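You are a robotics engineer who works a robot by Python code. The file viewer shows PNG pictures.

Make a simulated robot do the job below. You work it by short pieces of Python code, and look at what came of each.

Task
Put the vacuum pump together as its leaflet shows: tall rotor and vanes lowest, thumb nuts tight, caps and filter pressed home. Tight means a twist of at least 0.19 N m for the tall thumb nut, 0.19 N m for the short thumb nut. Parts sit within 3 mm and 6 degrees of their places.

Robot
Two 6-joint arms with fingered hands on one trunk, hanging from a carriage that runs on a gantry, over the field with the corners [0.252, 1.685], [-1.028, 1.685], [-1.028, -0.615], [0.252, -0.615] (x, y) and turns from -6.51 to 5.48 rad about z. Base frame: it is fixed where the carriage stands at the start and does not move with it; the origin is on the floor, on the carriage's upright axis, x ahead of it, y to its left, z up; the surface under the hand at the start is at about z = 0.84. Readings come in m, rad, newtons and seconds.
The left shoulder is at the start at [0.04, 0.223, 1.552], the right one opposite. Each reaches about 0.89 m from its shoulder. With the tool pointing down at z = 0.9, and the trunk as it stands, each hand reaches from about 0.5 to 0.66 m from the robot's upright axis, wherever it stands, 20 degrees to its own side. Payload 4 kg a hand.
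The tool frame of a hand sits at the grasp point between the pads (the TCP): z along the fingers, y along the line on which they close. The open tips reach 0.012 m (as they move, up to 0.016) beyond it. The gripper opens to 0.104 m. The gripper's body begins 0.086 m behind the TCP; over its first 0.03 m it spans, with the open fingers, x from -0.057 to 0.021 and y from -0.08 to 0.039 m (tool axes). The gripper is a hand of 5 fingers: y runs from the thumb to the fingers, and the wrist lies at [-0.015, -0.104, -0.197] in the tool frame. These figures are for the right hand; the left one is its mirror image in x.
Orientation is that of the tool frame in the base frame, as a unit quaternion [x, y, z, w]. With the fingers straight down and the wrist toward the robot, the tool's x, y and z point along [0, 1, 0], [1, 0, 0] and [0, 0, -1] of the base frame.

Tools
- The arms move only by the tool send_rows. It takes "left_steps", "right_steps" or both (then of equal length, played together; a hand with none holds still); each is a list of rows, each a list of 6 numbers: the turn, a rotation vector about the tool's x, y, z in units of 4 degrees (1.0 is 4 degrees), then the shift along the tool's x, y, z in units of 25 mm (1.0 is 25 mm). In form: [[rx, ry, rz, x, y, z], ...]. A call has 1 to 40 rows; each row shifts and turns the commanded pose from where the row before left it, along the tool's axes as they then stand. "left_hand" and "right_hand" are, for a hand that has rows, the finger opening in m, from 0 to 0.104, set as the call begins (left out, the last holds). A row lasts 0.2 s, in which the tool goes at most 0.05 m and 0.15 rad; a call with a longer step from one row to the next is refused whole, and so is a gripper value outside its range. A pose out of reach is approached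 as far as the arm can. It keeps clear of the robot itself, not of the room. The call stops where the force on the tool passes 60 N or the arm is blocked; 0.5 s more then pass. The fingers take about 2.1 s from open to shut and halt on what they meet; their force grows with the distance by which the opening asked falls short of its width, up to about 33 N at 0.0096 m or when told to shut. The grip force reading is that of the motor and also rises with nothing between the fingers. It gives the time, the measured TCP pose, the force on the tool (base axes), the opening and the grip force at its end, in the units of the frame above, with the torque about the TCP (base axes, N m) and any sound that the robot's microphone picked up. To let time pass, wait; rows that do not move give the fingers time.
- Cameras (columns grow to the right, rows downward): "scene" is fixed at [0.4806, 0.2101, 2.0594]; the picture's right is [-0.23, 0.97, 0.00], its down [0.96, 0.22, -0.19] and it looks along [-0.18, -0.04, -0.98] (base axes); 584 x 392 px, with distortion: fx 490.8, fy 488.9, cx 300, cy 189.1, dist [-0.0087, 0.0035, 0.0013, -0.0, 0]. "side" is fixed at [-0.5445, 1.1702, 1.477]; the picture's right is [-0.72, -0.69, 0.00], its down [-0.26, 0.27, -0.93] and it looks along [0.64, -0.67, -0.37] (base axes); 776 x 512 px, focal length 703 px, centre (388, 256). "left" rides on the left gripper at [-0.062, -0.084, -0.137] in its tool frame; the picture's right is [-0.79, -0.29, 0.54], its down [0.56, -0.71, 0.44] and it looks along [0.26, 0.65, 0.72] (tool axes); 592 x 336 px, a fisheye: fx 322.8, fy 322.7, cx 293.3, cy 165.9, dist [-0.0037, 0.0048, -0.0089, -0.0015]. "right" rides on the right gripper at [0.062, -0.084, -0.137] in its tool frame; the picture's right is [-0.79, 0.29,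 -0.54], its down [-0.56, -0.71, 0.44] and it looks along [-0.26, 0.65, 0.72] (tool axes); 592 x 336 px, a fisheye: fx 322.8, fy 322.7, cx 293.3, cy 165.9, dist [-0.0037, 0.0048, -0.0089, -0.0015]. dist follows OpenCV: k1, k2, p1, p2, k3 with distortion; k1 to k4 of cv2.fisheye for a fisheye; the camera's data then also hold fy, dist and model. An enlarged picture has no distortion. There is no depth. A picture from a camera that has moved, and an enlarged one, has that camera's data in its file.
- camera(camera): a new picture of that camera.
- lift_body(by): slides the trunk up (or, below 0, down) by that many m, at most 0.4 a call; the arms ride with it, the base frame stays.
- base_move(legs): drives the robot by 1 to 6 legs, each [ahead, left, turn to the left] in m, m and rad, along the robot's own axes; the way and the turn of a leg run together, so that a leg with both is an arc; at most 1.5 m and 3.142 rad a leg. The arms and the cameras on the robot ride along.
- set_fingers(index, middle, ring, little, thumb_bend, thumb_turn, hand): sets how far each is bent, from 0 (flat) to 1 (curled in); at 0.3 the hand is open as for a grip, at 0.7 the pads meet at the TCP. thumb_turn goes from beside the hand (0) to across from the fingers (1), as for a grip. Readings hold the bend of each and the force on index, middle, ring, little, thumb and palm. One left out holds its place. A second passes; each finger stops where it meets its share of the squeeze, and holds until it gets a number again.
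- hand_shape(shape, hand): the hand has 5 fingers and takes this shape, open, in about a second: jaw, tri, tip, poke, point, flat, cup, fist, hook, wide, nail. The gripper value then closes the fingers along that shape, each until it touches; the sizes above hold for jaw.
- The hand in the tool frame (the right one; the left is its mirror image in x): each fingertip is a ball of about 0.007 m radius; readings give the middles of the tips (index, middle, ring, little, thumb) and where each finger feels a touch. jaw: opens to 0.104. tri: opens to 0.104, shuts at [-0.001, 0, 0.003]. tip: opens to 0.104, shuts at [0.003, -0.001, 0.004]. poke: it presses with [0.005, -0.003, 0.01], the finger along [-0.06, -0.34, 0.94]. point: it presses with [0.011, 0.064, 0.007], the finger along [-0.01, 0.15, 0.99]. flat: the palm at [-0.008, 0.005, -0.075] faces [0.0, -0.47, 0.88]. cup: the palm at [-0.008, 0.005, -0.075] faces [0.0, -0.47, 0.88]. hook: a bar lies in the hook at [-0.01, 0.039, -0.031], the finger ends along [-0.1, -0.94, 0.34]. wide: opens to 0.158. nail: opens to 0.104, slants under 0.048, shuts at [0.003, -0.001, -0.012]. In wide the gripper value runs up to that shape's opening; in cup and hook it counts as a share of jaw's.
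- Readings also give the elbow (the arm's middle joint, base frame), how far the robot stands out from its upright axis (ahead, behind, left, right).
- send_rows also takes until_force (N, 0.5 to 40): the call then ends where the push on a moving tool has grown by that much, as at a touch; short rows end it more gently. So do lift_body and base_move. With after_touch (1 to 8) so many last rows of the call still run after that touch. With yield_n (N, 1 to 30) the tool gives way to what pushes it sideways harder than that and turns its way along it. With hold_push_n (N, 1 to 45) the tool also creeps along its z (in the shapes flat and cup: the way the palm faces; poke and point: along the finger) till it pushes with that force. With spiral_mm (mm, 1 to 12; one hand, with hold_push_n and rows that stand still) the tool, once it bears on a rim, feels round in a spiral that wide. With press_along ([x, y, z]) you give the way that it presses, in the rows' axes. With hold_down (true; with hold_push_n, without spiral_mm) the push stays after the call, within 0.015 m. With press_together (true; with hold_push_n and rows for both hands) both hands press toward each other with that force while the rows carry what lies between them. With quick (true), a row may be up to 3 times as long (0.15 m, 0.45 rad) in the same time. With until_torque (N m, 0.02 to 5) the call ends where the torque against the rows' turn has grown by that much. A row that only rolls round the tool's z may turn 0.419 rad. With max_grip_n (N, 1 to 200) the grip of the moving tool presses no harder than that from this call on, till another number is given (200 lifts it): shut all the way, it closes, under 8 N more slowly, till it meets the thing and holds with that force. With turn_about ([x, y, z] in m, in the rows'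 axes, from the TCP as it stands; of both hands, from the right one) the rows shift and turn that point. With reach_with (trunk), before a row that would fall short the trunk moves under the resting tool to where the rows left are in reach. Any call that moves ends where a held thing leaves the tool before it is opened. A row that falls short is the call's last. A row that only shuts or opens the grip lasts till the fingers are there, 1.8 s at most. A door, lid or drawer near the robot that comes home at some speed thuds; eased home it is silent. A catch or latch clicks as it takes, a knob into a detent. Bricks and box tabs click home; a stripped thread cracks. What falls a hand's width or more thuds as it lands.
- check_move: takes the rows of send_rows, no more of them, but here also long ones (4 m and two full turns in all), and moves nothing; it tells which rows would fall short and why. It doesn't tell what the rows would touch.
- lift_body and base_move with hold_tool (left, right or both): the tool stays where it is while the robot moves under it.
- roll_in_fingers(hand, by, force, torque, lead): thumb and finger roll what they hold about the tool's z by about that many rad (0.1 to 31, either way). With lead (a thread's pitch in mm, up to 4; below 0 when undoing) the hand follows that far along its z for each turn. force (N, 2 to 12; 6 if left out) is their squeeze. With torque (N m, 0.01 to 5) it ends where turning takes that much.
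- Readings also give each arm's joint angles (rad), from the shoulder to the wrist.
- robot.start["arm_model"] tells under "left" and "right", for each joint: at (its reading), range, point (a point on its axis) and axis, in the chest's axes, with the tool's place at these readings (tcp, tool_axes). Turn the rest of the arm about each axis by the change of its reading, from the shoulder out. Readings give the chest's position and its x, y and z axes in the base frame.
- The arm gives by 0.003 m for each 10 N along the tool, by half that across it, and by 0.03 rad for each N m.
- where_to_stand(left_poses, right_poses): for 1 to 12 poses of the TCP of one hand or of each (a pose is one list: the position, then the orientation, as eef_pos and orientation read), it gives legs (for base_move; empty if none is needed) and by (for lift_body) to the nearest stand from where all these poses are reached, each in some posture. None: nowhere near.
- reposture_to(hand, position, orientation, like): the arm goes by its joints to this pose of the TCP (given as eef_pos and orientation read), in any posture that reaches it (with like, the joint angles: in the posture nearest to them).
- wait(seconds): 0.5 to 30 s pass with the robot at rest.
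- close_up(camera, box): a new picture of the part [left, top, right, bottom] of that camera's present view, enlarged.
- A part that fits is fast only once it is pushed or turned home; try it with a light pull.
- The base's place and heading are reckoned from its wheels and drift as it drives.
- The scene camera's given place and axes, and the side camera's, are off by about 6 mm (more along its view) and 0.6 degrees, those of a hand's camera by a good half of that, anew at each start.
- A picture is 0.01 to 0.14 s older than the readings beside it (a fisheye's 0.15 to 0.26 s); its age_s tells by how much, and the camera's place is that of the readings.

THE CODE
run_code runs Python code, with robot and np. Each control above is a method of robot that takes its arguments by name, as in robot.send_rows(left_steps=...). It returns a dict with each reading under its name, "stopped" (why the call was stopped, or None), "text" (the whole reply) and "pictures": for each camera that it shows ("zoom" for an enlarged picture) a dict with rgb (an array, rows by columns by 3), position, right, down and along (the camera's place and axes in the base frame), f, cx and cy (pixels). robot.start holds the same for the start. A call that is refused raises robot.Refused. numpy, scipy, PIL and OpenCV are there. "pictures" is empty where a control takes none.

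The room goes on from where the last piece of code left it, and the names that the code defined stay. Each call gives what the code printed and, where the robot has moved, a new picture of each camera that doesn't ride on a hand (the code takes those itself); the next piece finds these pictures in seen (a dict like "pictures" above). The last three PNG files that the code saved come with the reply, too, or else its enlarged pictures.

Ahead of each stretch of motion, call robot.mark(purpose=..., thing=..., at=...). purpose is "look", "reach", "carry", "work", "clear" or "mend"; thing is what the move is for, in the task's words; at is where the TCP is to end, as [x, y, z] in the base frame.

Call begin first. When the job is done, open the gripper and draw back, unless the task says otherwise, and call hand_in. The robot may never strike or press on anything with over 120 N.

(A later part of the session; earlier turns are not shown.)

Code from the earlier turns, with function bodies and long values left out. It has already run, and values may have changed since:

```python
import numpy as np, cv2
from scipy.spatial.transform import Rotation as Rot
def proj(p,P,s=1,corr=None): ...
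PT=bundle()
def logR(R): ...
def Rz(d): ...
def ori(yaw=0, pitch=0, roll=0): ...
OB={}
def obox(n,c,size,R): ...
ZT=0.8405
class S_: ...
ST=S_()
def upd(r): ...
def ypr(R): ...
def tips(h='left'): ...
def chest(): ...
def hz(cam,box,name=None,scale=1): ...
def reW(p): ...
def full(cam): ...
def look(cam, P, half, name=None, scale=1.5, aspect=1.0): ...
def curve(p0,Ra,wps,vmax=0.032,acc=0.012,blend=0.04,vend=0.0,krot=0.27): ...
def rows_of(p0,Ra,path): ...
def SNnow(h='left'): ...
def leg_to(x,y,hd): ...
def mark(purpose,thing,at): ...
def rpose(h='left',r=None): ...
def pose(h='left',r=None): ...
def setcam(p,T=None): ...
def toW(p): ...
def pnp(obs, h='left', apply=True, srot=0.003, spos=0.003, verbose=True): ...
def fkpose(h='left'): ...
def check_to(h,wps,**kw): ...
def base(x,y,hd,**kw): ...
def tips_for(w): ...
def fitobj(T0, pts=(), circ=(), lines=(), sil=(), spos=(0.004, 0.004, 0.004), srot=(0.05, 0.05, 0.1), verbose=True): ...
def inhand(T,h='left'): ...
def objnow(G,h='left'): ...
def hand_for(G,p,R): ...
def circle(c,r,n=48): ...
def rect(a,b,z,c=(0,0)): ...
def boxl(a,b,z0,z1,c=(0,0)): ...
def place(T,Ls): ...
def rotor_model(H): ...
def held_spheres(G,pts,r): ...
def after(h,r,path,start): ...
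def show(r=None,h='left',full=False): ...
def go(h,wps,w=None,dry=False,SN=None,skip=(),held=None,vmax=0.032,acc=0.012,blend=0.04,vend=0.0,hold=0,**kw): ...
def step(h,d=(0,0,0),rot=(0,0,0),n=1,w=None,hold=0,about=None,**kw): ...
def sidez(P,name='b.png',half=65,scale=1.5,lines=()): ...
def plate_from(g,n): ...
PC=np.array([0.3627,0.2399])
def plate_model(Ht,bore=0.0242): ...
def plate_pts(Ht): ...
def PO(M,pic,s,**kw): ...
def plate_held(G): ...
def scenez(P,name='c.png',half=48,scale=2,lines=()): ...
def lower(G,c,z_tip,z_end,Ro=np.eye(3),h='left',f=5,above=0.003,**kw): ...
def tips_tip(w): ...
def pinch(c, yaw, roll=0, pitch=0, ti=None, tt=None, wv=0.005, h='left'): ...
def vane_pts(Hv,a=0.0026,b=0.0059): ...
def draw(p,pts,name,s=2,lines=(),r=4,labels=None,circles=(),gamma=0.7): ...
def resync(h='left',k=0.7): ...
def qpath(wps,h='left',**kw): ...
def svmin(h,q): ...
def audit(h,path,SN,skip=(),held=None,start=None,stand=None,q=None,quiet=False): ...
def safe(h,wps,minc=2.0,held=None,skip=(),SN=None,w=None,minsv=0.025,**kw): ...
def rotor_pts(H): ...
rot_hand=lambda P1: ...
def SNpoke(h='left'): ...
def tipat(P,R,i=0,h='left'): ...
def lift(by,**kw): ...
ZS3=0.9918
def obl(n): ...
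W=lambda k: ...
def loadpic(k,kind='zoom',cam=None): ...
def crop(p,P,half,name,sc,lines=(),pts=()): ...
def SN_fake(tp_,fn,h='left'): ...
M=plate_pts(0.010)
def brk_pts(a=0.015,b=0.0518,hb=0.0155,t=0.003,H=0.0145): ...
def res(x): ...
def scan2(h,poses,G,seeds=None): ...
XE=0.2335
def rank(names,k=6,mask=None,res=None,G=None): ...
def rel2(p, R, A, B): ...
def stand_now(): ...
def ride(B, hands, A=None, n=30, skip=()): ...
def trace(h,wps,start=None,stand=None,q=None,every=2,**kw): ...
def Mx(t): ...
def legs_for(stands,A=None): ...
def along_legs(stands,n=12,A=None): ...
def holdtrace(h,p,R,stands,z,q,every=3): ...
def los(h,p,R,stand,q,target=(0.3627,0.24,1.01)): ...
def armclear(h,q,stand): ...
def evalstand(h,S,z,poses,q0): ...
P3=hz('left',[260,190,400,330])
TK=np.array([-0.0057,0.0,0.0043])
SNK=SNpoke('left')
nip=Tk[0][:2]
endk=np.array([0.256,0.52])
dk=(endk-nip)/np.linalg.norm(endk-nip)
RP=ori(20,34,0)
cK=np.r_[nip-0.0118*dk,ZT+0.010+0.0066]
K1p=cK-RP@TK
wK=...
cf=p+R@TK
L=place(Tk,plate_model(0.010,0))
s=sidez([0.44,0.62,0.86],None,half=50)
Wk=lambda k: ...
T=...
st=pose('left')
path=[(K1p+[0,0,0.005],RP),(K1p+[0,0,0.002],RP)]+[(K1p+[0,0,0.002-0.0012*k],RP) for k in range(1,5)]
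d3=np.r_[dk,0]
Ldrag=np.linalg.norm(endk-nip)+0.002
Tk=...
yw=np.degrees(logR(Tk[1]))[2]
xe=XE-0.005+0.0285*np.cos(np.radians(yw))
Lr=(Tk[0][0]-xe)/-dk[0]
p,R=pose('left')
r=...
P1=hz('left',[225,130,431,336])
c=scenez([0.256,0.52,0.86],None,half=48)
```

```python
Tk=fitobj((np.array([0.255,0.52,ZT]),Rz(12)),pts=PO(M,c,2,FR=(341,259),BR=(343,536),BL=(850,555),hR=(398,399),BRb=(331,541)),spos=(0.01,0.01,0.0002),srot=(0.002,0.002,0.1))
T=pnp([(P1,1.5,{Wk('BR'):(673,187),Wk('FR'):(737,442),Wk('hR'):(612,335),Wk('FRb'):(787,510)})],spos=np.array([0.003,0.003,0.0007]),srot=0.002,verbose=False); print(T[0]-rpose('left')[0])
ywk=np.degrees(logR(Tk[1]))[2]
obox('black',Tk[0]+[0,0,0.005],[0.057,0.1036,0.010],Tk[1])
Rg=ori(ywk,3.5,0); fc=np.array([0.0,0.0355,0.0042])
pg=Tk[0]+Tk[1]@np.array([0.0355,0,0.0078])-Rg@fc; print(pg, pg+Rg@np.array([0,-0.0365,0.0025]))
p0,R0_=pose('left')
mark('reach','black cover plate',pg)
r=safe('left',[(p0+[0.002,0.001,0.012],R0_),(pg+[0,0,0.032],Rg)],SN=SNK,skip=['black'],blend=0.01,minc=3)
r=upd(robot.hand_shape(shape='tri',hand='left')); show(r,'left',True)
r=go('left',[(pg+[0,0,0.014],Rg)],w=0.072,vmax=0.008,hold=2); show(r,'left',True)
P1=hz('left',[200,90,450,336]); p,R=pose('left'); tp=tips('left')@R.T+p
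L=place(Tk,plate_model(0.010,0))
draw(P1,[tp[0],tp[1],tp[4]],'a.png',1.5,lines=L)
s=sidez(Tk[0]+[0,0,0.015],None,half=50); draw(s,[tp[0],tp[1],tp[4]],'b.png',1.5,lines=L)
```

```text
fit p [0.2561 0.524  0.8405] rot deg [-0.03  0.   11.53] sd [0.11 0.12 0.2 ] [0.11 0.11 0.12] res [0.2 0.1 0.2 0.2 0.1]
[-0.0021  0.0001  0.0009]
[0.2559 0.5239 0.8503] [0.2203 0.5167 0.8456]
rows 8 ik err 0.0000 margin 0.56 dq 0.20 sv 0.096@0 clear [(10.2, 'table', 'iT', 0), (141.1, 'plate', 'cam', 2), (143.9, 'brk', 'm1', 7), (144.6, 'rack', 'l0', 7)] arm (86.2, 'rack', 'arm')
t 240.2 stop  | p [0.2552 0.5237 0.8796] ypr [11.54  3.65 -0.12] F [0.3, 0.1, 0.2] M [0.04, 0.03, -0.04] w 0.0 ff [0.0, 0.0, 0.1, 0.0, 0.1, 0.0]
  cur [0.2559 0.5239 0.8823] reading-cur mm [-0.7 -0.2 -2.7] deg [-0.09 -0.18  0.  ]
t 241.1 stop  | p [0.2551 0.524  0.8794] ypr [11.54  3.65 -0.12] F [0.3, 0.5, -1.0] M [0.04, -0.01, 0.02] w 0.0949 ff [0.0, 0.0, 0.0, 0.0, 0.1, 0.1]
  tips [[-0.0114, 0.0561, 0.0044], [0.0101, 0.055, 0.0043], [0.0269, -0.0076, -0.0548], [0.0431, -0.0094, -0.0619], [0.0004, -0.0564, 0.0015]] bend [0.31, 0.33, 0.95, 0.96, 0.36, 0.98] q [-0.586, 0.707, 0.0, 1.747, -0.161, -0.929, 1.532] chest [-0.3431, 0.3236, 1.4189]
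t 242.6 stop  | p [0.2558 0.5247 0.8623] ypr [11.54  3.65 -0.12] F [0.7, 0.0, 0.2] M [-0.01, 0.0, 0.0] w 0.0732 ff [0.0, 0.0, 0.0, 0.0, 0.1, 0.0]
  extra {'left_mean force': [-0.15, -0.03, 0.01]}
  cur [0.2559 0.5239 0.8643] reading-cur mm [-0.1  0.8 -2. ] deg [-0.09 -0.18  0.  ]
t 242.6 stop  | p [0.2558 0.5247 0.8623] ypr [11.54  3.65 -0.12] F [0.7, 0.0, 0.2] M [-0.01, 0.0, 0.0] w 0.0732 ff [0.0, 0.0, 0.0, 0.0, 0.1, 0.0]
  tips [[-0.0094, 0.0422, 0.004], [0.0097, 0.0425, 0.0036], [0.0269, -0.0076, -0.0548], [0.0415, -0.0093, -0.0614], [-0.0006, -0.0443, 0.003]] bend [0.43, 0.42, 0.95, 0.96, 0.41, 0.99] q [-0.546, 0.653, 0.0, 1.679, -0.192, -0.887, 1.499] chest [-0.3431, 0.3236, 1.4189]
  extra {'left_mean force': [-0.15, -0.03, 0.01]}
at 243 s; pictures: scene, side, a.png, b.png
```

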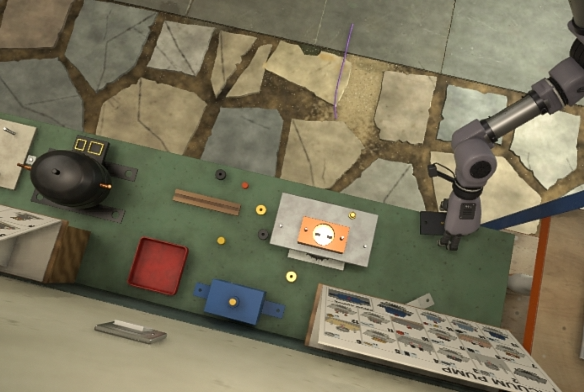

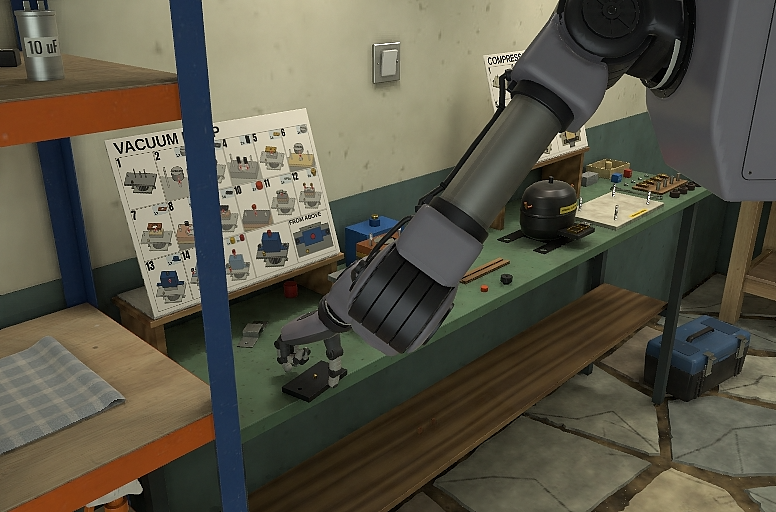

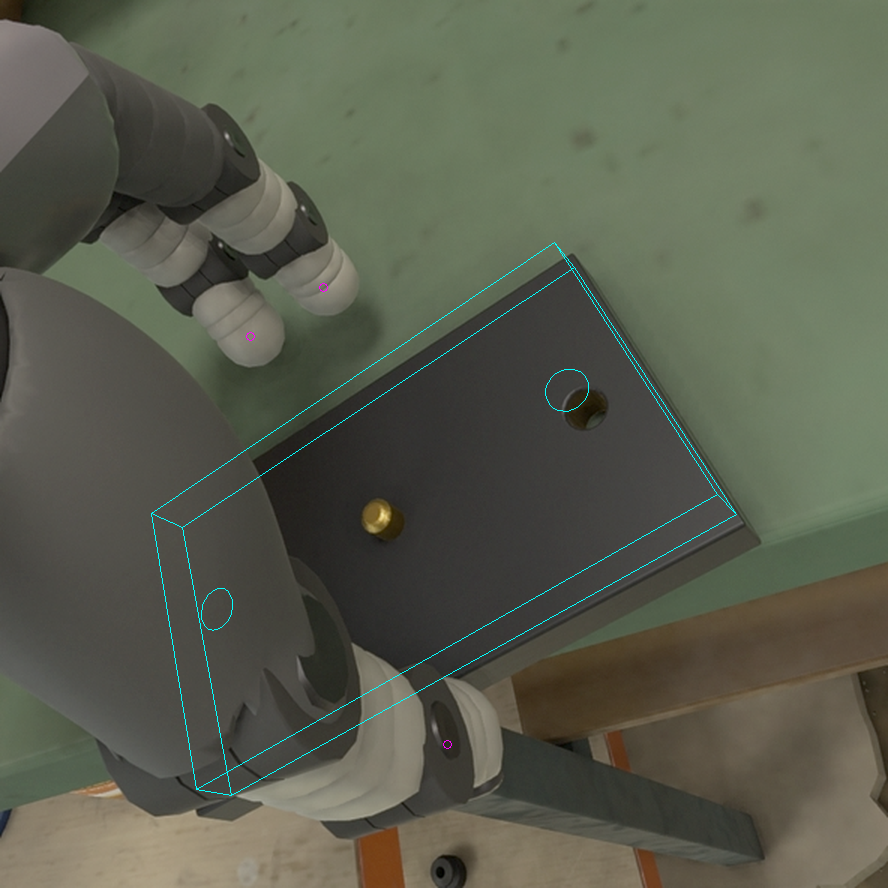

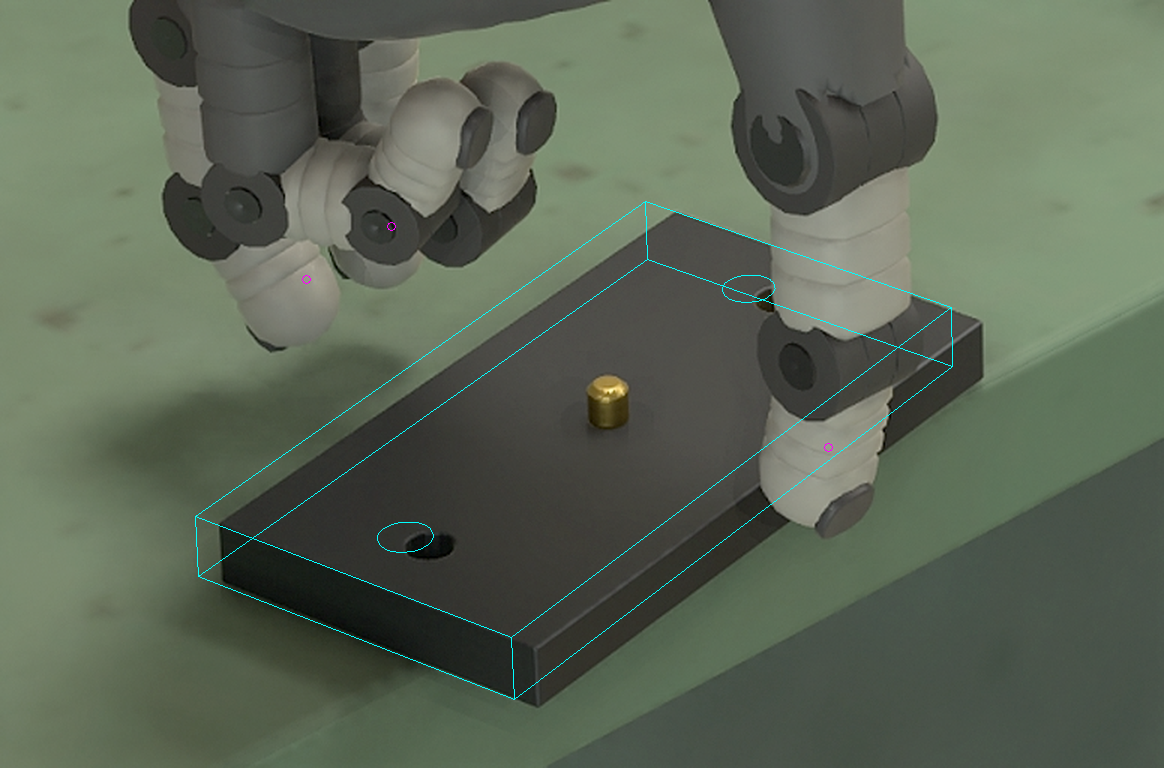

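```python
Tk=fitobj(Tk,pts=PO(M,s,1.5,BL=(219,524),FL=(537,647),FLb=(538,707),BLb=(221,584),FR=(983,320),BR=(676,211),hL=(429,546)),spos=(0.01,0.01,0.0002),srot=(0.002,0.002,0.1))
ST.cur['left']=(pose('left')[0]+[0,0.001,-0.0025],pose('left')[1])
T=pnp([(P1,1.5,{Wk('BR'):(572,254),Wk('FR'):(744,522),Wk('hR'):(586,409),Wk('FRb'):(762,543)})],spos=np.array([0.003,0.003,0.0007]),srot=0.002,verbose=False); print(T[0]-rpose('left')[0])
p,R=pose('left'); tp=tips('left')@R.T+p; print(proj(s,tp[[1,4]],1.5))
ywk=np.degrees(logR(Tk[1]))[2]; obox('black',Tk[0]+[0,0,0.005],[0.057,0.1036,0.010],Tk[1])
Rg=ori(ywk,3.5,0)
pg=Tk[0]+Tk[1]@np.array([0.0352,0,0.0078])-Rg@fc; print(pg)
st=pose('left'); path=[(0.5*(p+pg)+[0,0,0.001],Rg),(pg+[0,0,0.003],Rg),(pg+[0,0,0.001],Rg),(pg,Rg),(pg-[0,0,0.001],Rg)]
r=upd(robot.send_rows(left_steps=rows_of(*st,path),until_force=3)); after('left',r,path,st)
s=sidez(Tk[0]+[0,0,0.015],None,half=50); draw(s,[],'b.png',1.5,lines=place(Tk,plate_model(0.010,0)))
P1=hz('left',[200,90,450,336]); draw(P1,[],'a.png',1.5,lines=place(Tk,plate_model(0.010,0)))
```

```text
fit p [0.2512 0.523  0.8405] rot deg [ 0.04  0.03 10.79] sd [0.29 0.24 0.2 ] [0.09 0.1  0.11] res [0.2 0.3 0.3 0.4 0.3 0.  0.1]
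[ 0.0006  0.0008 -0.0003]
[[297.0142 296.0591]
 [818.8381 464.66  ]]
[0.2508 0.5229 0.8503]
t 244.0 stop  | p [0.2508 0.5226 0.8494] ypr [10.96  3.58 -0.02] F [0.4, 0.0, 1.8] M [0.04, -0.08, -0.01] w 0.073 ff [0.0, 2.4, 0.0, 0.0, 0.0, 0.0]
  extra {'left_touch': [None, [0.0097, 0.0433, 0.0117], None, None, None]}
  cur [0.2508 0.5229 0.8493] reading-cur mm [ 0.  -0.3  0.1] deg [-0.   -0.08  0.17]
at 244 s; pictures: scene, side, b.png, a.png
```

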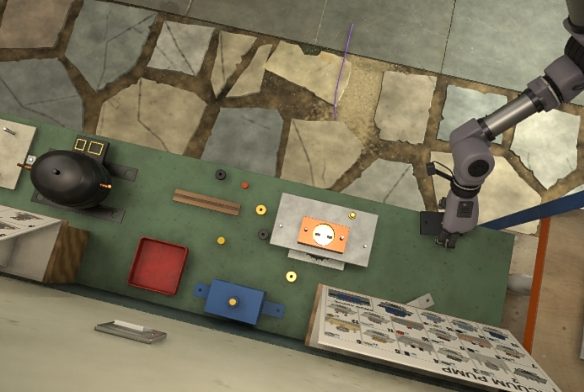

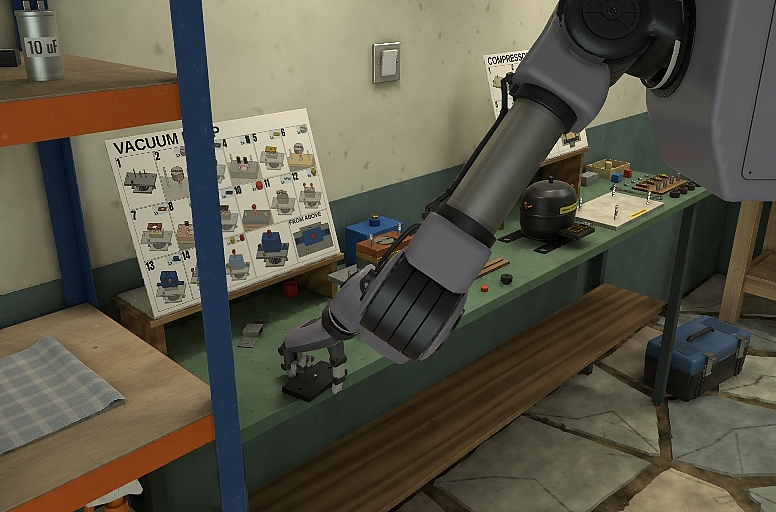

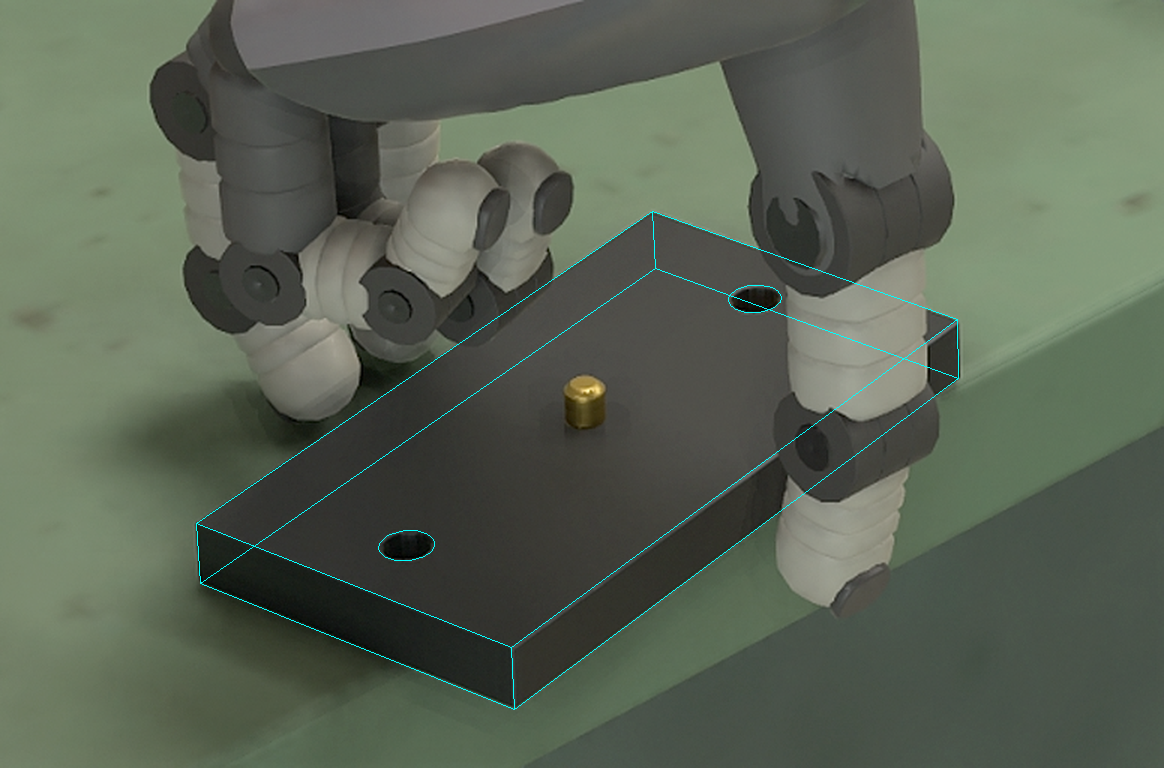

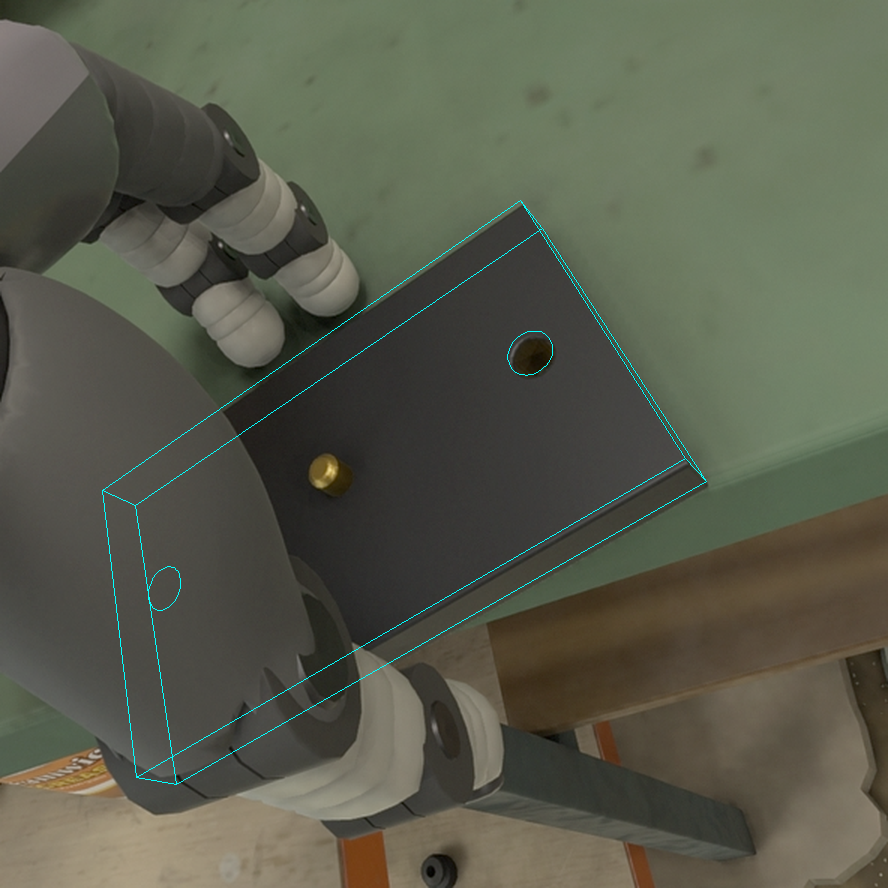

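```python
r=step('left',d=(0,0,0.0006),w=0.04,max_grip_n=16,hold=4); show(r,'left',True)
s=sidez(Tk[0]+[0,0,0.015],None,half=50); draw(s,[],'b.png',1.5,lines=place(Tk,plate_model(0.010,0)))
P1=hz('left',[200,90,450,336]); draw(P1,[],'a.png',1.5,lines=place(Tk,plate_model(0.010,0)))
```

```text
t 245.8 stop  | p [0.2521 0.5208 0.8503] ypr [10.96  3.74 -0.03] F [1.9, -0.3, 2.4] M [0.05, -0.1, 0.02] w 0.0515 ff [9.0, 10.3, 0.0, 0.0, 15.5, 0.0]
  extra {'left_mean force': [0.97, 0.18, 1.97], 'left_touch': [[-0.0071, 0.0273, 0.0041], [0.0103, 0.029, 0.006], None, None, [0.0003, -0.0303, 0.0031]]}
  cur [0.2508 0.5229 0.8499] reading-cur mm [ 1.3 -2.1  0.4] deg [ 0.01 -0.24  0.17]
t 245.8 stop  | p [0.2521 0.5208 0.8503] ypr [10.96  3.74 -0.03] F [1.9, -0.3, 2.4] M [0.05, -0.1, 0.02] w 0.0515 ff [9.0, 10.3, 0.0, 0.0, 15.5, 0.0]
  tips [[-0.008, 0.0325, 0.0037], [0.0096, 0.0337, 0.0049], [0.0275, -0.0072, -0.0629], [0.0419, -0.0091, -0.0682], [-0.0005, -0.035, 0.0029]] bend [0.51, 0.5, 1.0, 1.0, 0.49, 1.0] q [-0.532, 0.611, 0.0, 1.646, -0.23, -0.855, 1.482] chest [-0.3427, 0.3237, 1.4189]
  extra {'left_mean force': [0.97, 0.18, 1.97], 'left_touch': [[-0.0071, 0.0273, 0.0041], [0.0103, 0.029, 0.006], None, None, [0.0003, -0.0303, 0.0031]]}
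at 246 s; pictures: scene, side, b.png, a.png
```

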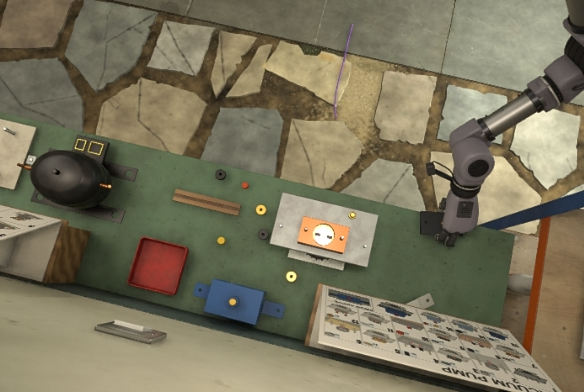

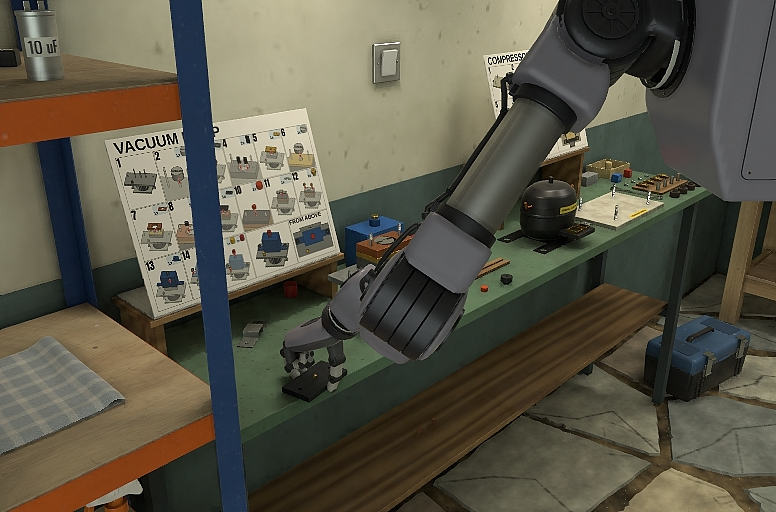

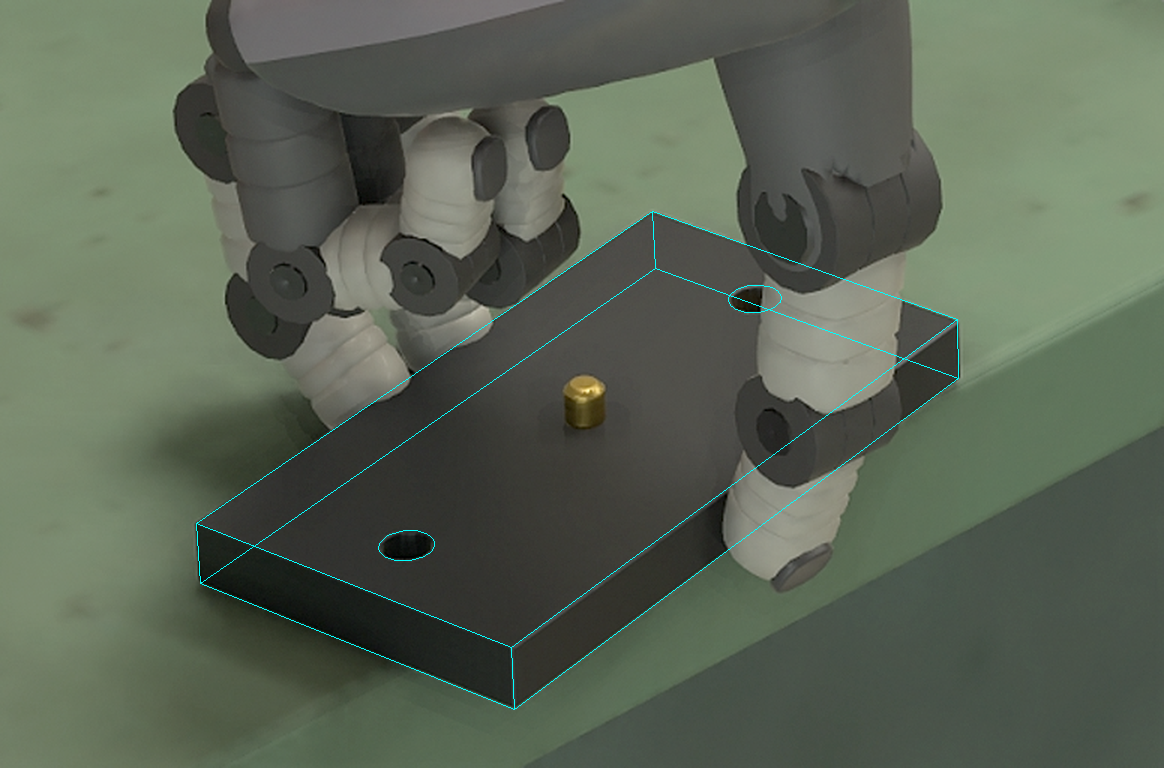

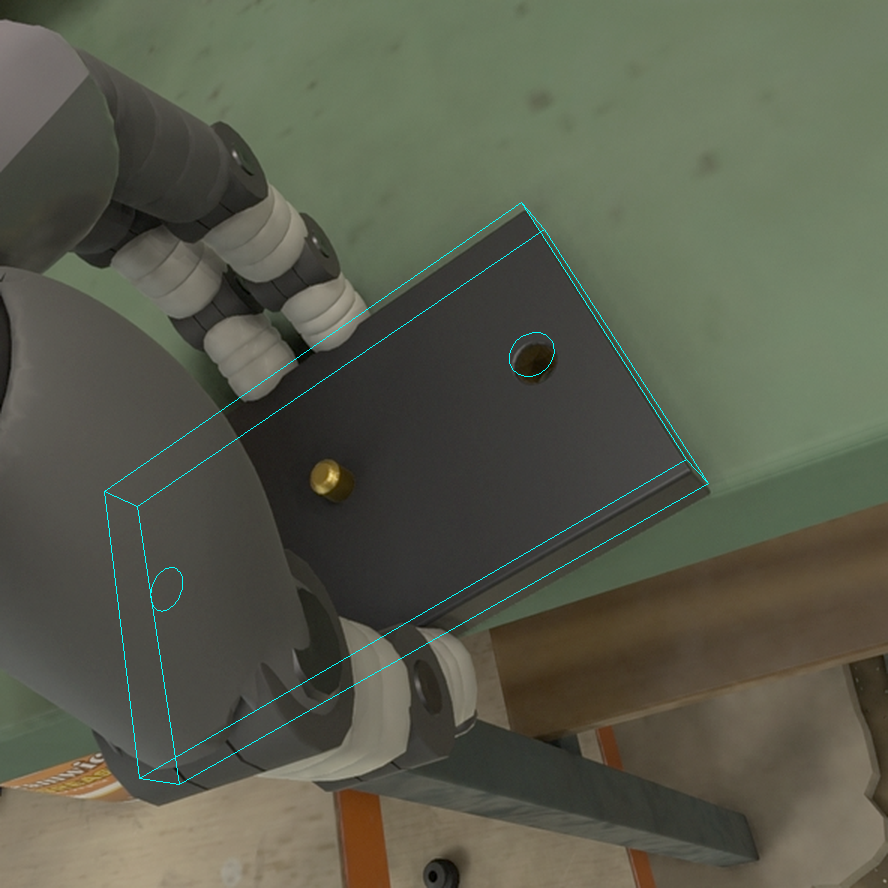

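```python
T=pnp([(P1,1.5,{Wk('BR'):(525,210),Wk('FR'):(689,468),Wk('hR'):(533,362),Wk('FRb'):(710,491)})],spos=np.array([0.003,0.003,0.0007]),srot=0.002,verbose=False)
G=inhand(Tk); print(G); OB.pop('black')
p0,R0_=pose('left'); pa,Ra=hand_for(G,[*PC,1.018+0.005],np.eye(3))
mark('carry','black cover plate',pa)
r=go('left',[(p0+[0.002,0,0.02],R0_),(p0+[0.04,-0.02,0.05],R0_)],vmax=0.014,acc=0.005,blend=0.018,vend=0.0,hold=2)
P1=hz('left',[200,90,450,336]); draw(P1,[],'a.png',1.5,lines=place(objnow(G),plate_model(0.010,0)))
s=sidez(objnow(G)[0]+[0,0,0.015],None,half=50); draw(s,[],'b.png',1.5,lines=place(objnow(G),plate_model(0.010,0)))
```

```text
(array([ 0.0004, -0.0011,  0.0099]), array([[-0.0001,  1.    , -0.0009],
       [ 0.9981,  0.0002,  0.0618],
       [ 0.0618, -0.0009, -0.9981]]))
t 247.9 stop  | p [0.2916 0.5027 0.9   ] ypr [10.96  3.65 -0.11] F [0.2, 0.9, -3.6] M [0.0, 0.01, -0.01] w 0.0511 ff [8.4, 7.1, 0.0, 0.0, 15.5, 0.0]
  extra {'left_mean force': [-0.12, -0.15, -4.64], 'left_touch': [[-0.008, 0.028, 0.0041], [0.0104, 0.028, 0.0019], None, None, [0.0001, -0.0304, 0.0042]]}
  cur [0.2918 0.5027 0.9005] reading-cur mm [-0.2  0.  -0.5] deg [-0.07 -0.15  0.16]
at 248 s; pictures: scene, side, a.png, b.png
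```

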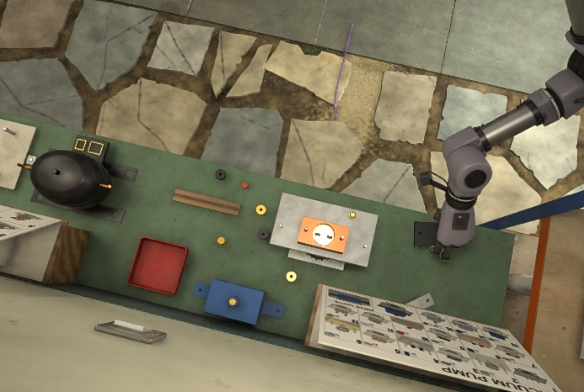

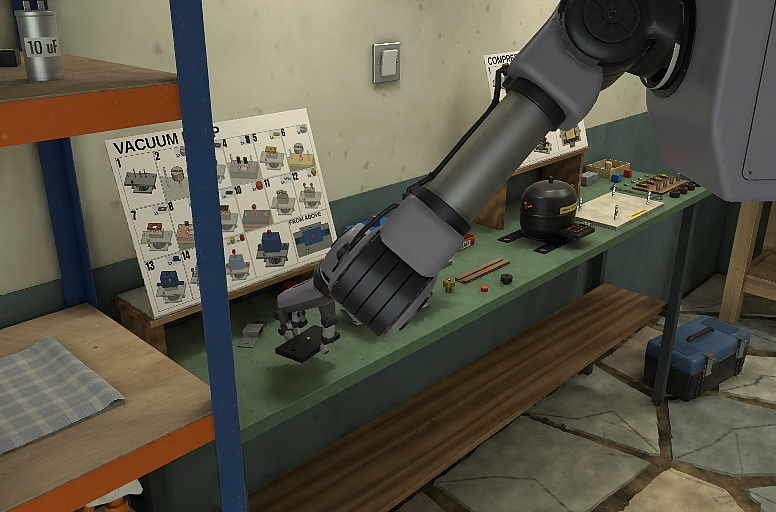

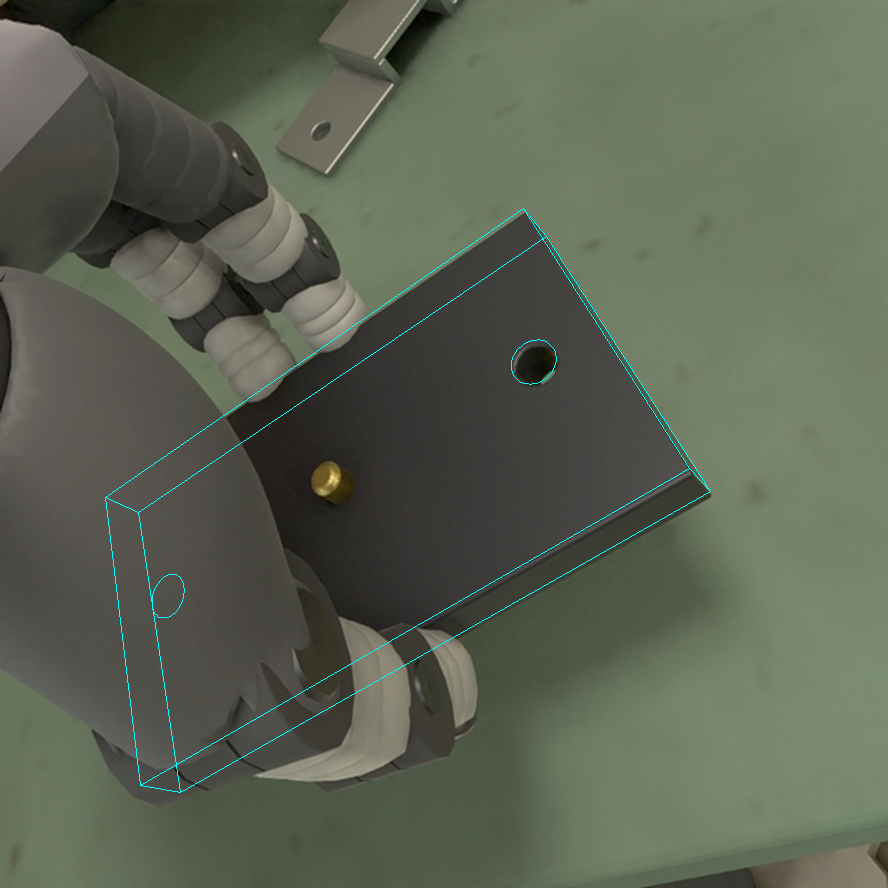

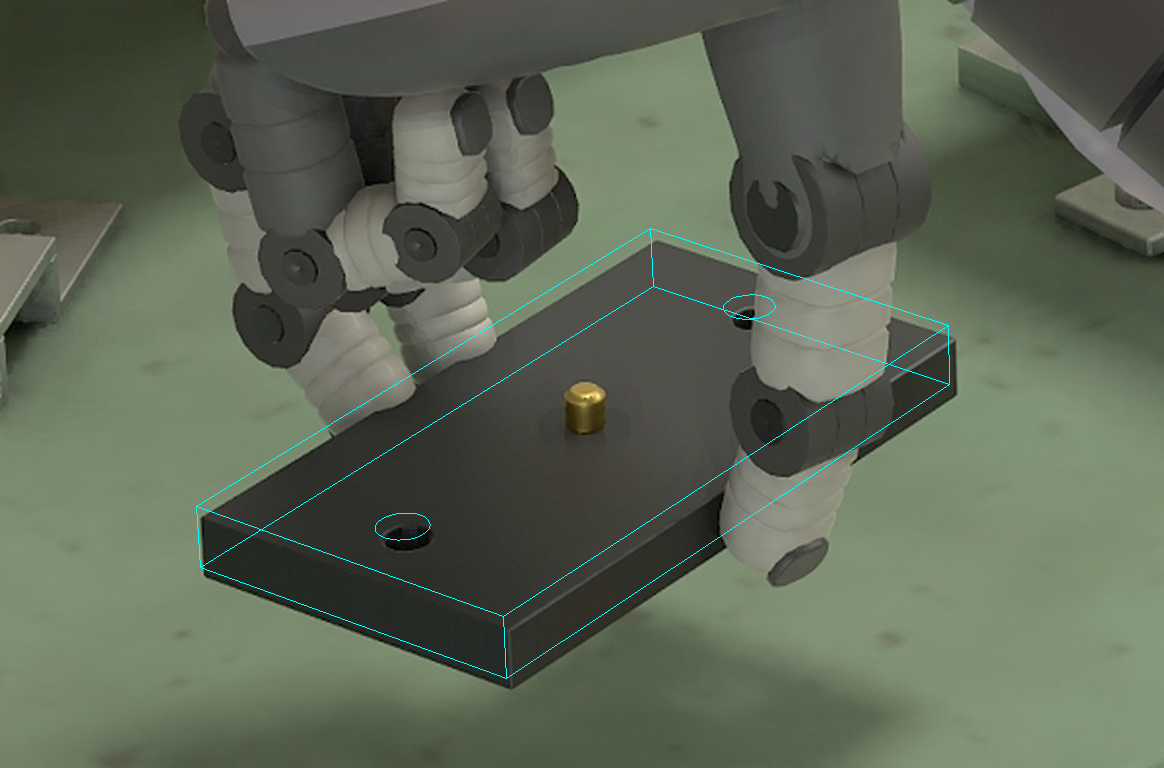

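```python
ST.cur['left']=(pose('left')[0]+[-0.0008,0,-0.0014],pose('left')[1])
p0,R0_=pose('left'); pa,Ra=hand_for(G,[*PC,1.018+0.005],np.eye(3))
Rm=Rot.from_rotvec(0.6*logR(Ra@R0_.T)).as_matrix()@R0_
wps=[([0.335,0.44,1.0],Rm),(pa+[0,0.075,0.018],Ra),(pa+[0,0,0.014],Ra),(pa,Ra)]
mark('carry','black cover plate',pa)
r=safe('left',wps,held=plate_held(G),vmax=0.024,acc=0.007,blend=[0.05,0.04,0.012],hold=2,minc=3)
L=place(objnow(G),plate_model(0.010,0))
s=sidez([*PC,1.02],None,half=45); draw(s,[],'b.png',1.5,lines=L)
c=scenez([*PC,1.02],None,half=40); draw(c,[],'c.png',2,lines=L)
P1=hz('left',[225,130,431,336]); draw(P1,[PT['tallR']],'a.png',1.5,lines=L)
```

```text
rows 18 ik err 0.0000 margin 0.39 dq 0.09 sv 0.074@5 clear [(5.0, 'studL', 'held', 17), (5.1, 'studR', 'held', 17), (28.6, 'stack', 'tT', 17), (41.4, 'shaft', 'mT', 17)] arm (63.7, 'rack', 'arm')
t 252.0 stop  | p [0.3624 0.2407 1.0337] ypr [0.  3.4 0. ] F [-0.2, 0.0, -4.2] M [0.0, 0.0, -0.03] w 0.0498 ff [8.1, 7.2, 0.0, 0.1, 15.3, 0.0]
  extra {'left_mean force': [-0.22, 0.23, -5.02], 'left_touch': [[-0.0084, 0.0281, 0.0043], [0.0092, 0.0281, 0.0031], None, None, [0.0004, -0.0312, 0.0027]]}
  cur [0.3632 0.2395 1.033 ] reading-cur mm [-0.8  1.2  0.7] deg [ 0.05  0.14 -0.01]
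at 252 s; pictures: scene, side, b.png, c.png, a.png
```

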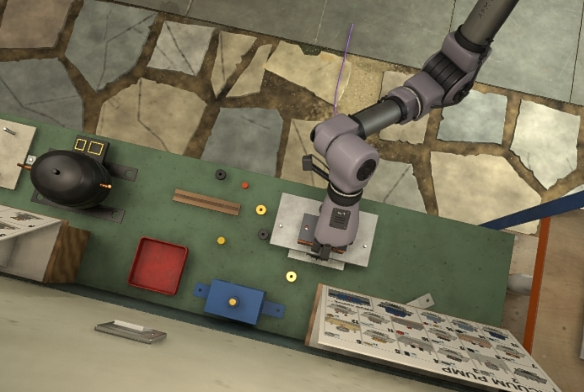

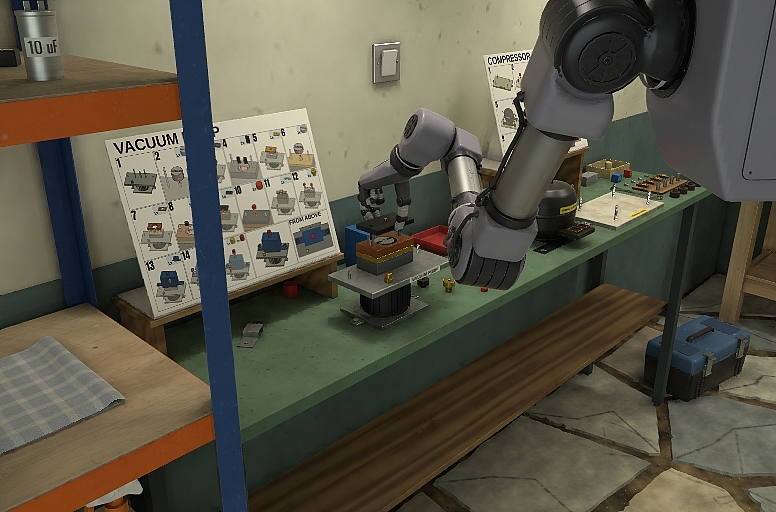

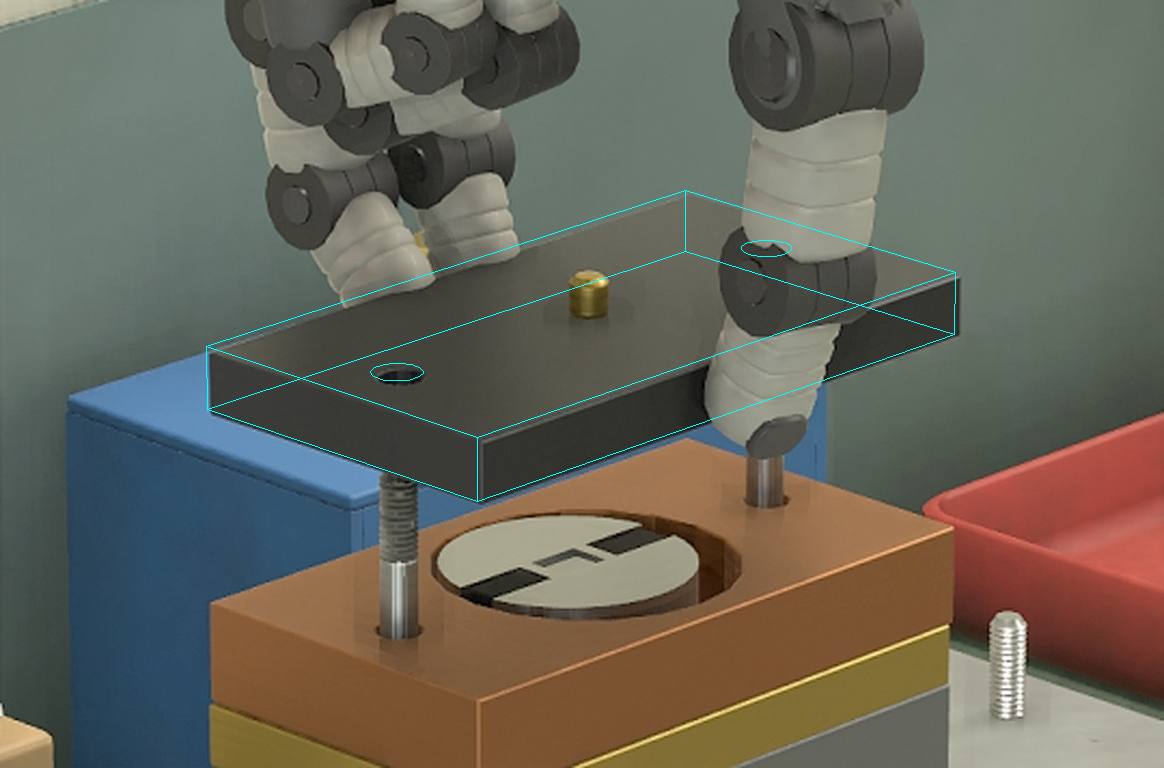

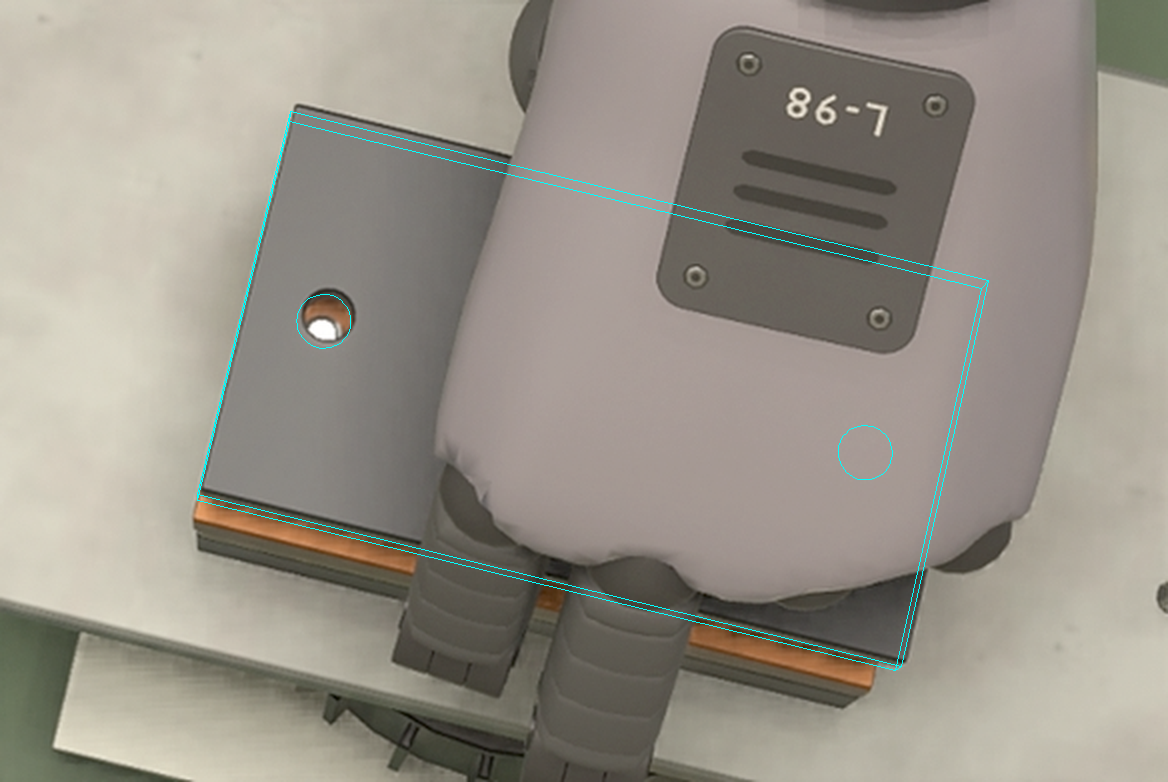

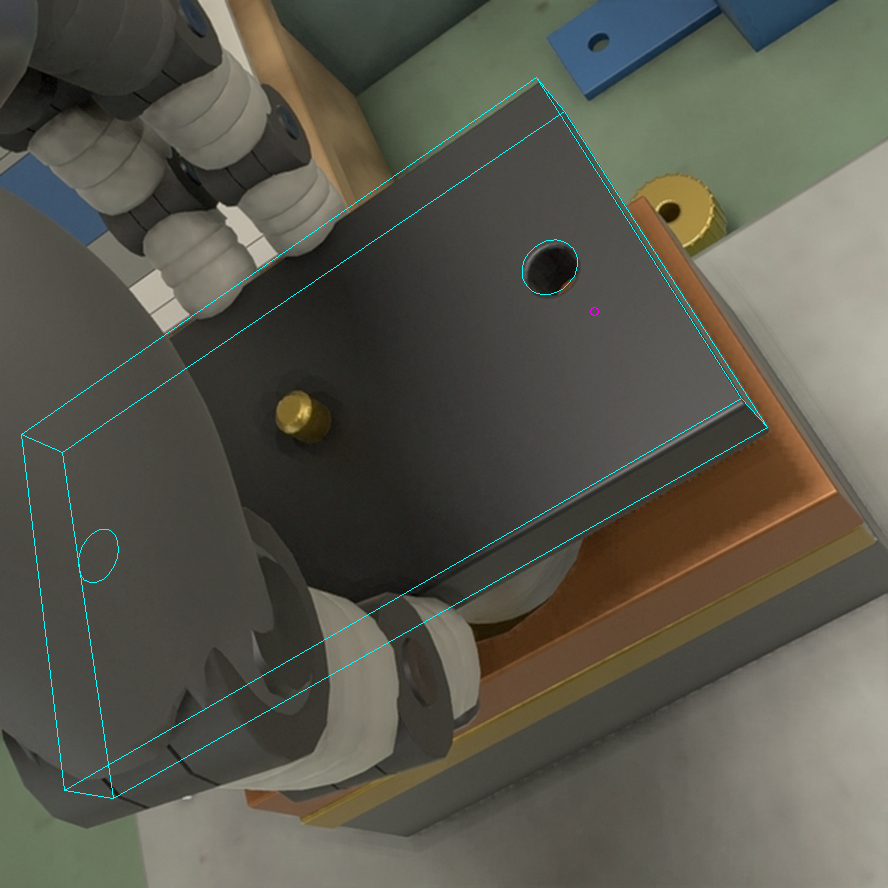

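```python
To=fitobj(objnow(G),pts=PO(M,s,1.5,BL=(208,349),FL=(480,438),FLb=(480,503),BLb=(209,412),FR=(959,277),BR=(689,194),hL=(398,375))+PO(M,c,2,FR=(296,105),BR=(203,490),hR=(328,315),BL=(905,661)),spos=(0.003,0.003,0.003),srot=(0.02,0.02,0.02))
G=inhand(To)
mark('carry','black cover plate',hand_for(G,[*PC,ZS3],np.eye(3))[0])
pa,Ra=hand_for(G,[*PC,1.0195],np.eye(3)); pb,_=hand_for(G,[*PC,ZS3-0.003],np.eye(3))
st=pose('left'); path=[(0.5*(st[0]+pa)+0.25*np.r_[(pa-st[0])[:2],0],Ra),(pa,Ra)]+[(pa+(pb-pa)*t,Ra) for t in np.linspace(0,1,13)[1:]]
r=upd(robot.send_rows(left_steps=rows_of(*st,path),until_force=4)); after('left',r,path,st); print(objnow(G)[0])
s=sidez([*PC,1.0],None,half=45); draw(s,[],'b.png',1.5)
P1=hz('left',[225,130,431,336]); draw(P1,[],'a.png',1.5)
```

```text
fit p [0.3617 0.2404 1.0229] rot deg [ 0.19  0.11 -0.1 ] sd [0.09 0.09 0.09] [0.1  0.17 0.08] res [0.1 0.2 0.1 0.1 0.2 0.1 0.2 0.1 0.3 0.1 0.1]
t 255.5 stop stopped in row 14 (left hand): the force on the tool changed by as much as was asked; the commanded pose now lies on the row's line, as far along as t | p [0.3631 0.2385 1.0027] ypr [ 0.01  3.56 -0.16] F [0.6, 0.6, -4.3] M [0.01, -0.03, 0.03] w 0.0498 ff [8.7, 7.5, 0.1, 0.0, 15.4, 0.0]
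  extra {'left_touch': [[-0.008, 0.0266, 0.0028], [0.0106, 0.0277, 0.0031], None, None, [0.0, -0.0311, 0.0025]]}
  cur [0.3642 0.2391 1.0027] reading-cur mm [-1.1 -0.6  0. ] deg [ 0.08  0.09 -0.11]
[0.3627 0.2399 0.9926]
at 256 s; pictures: scene, side, b.png, a.png
```

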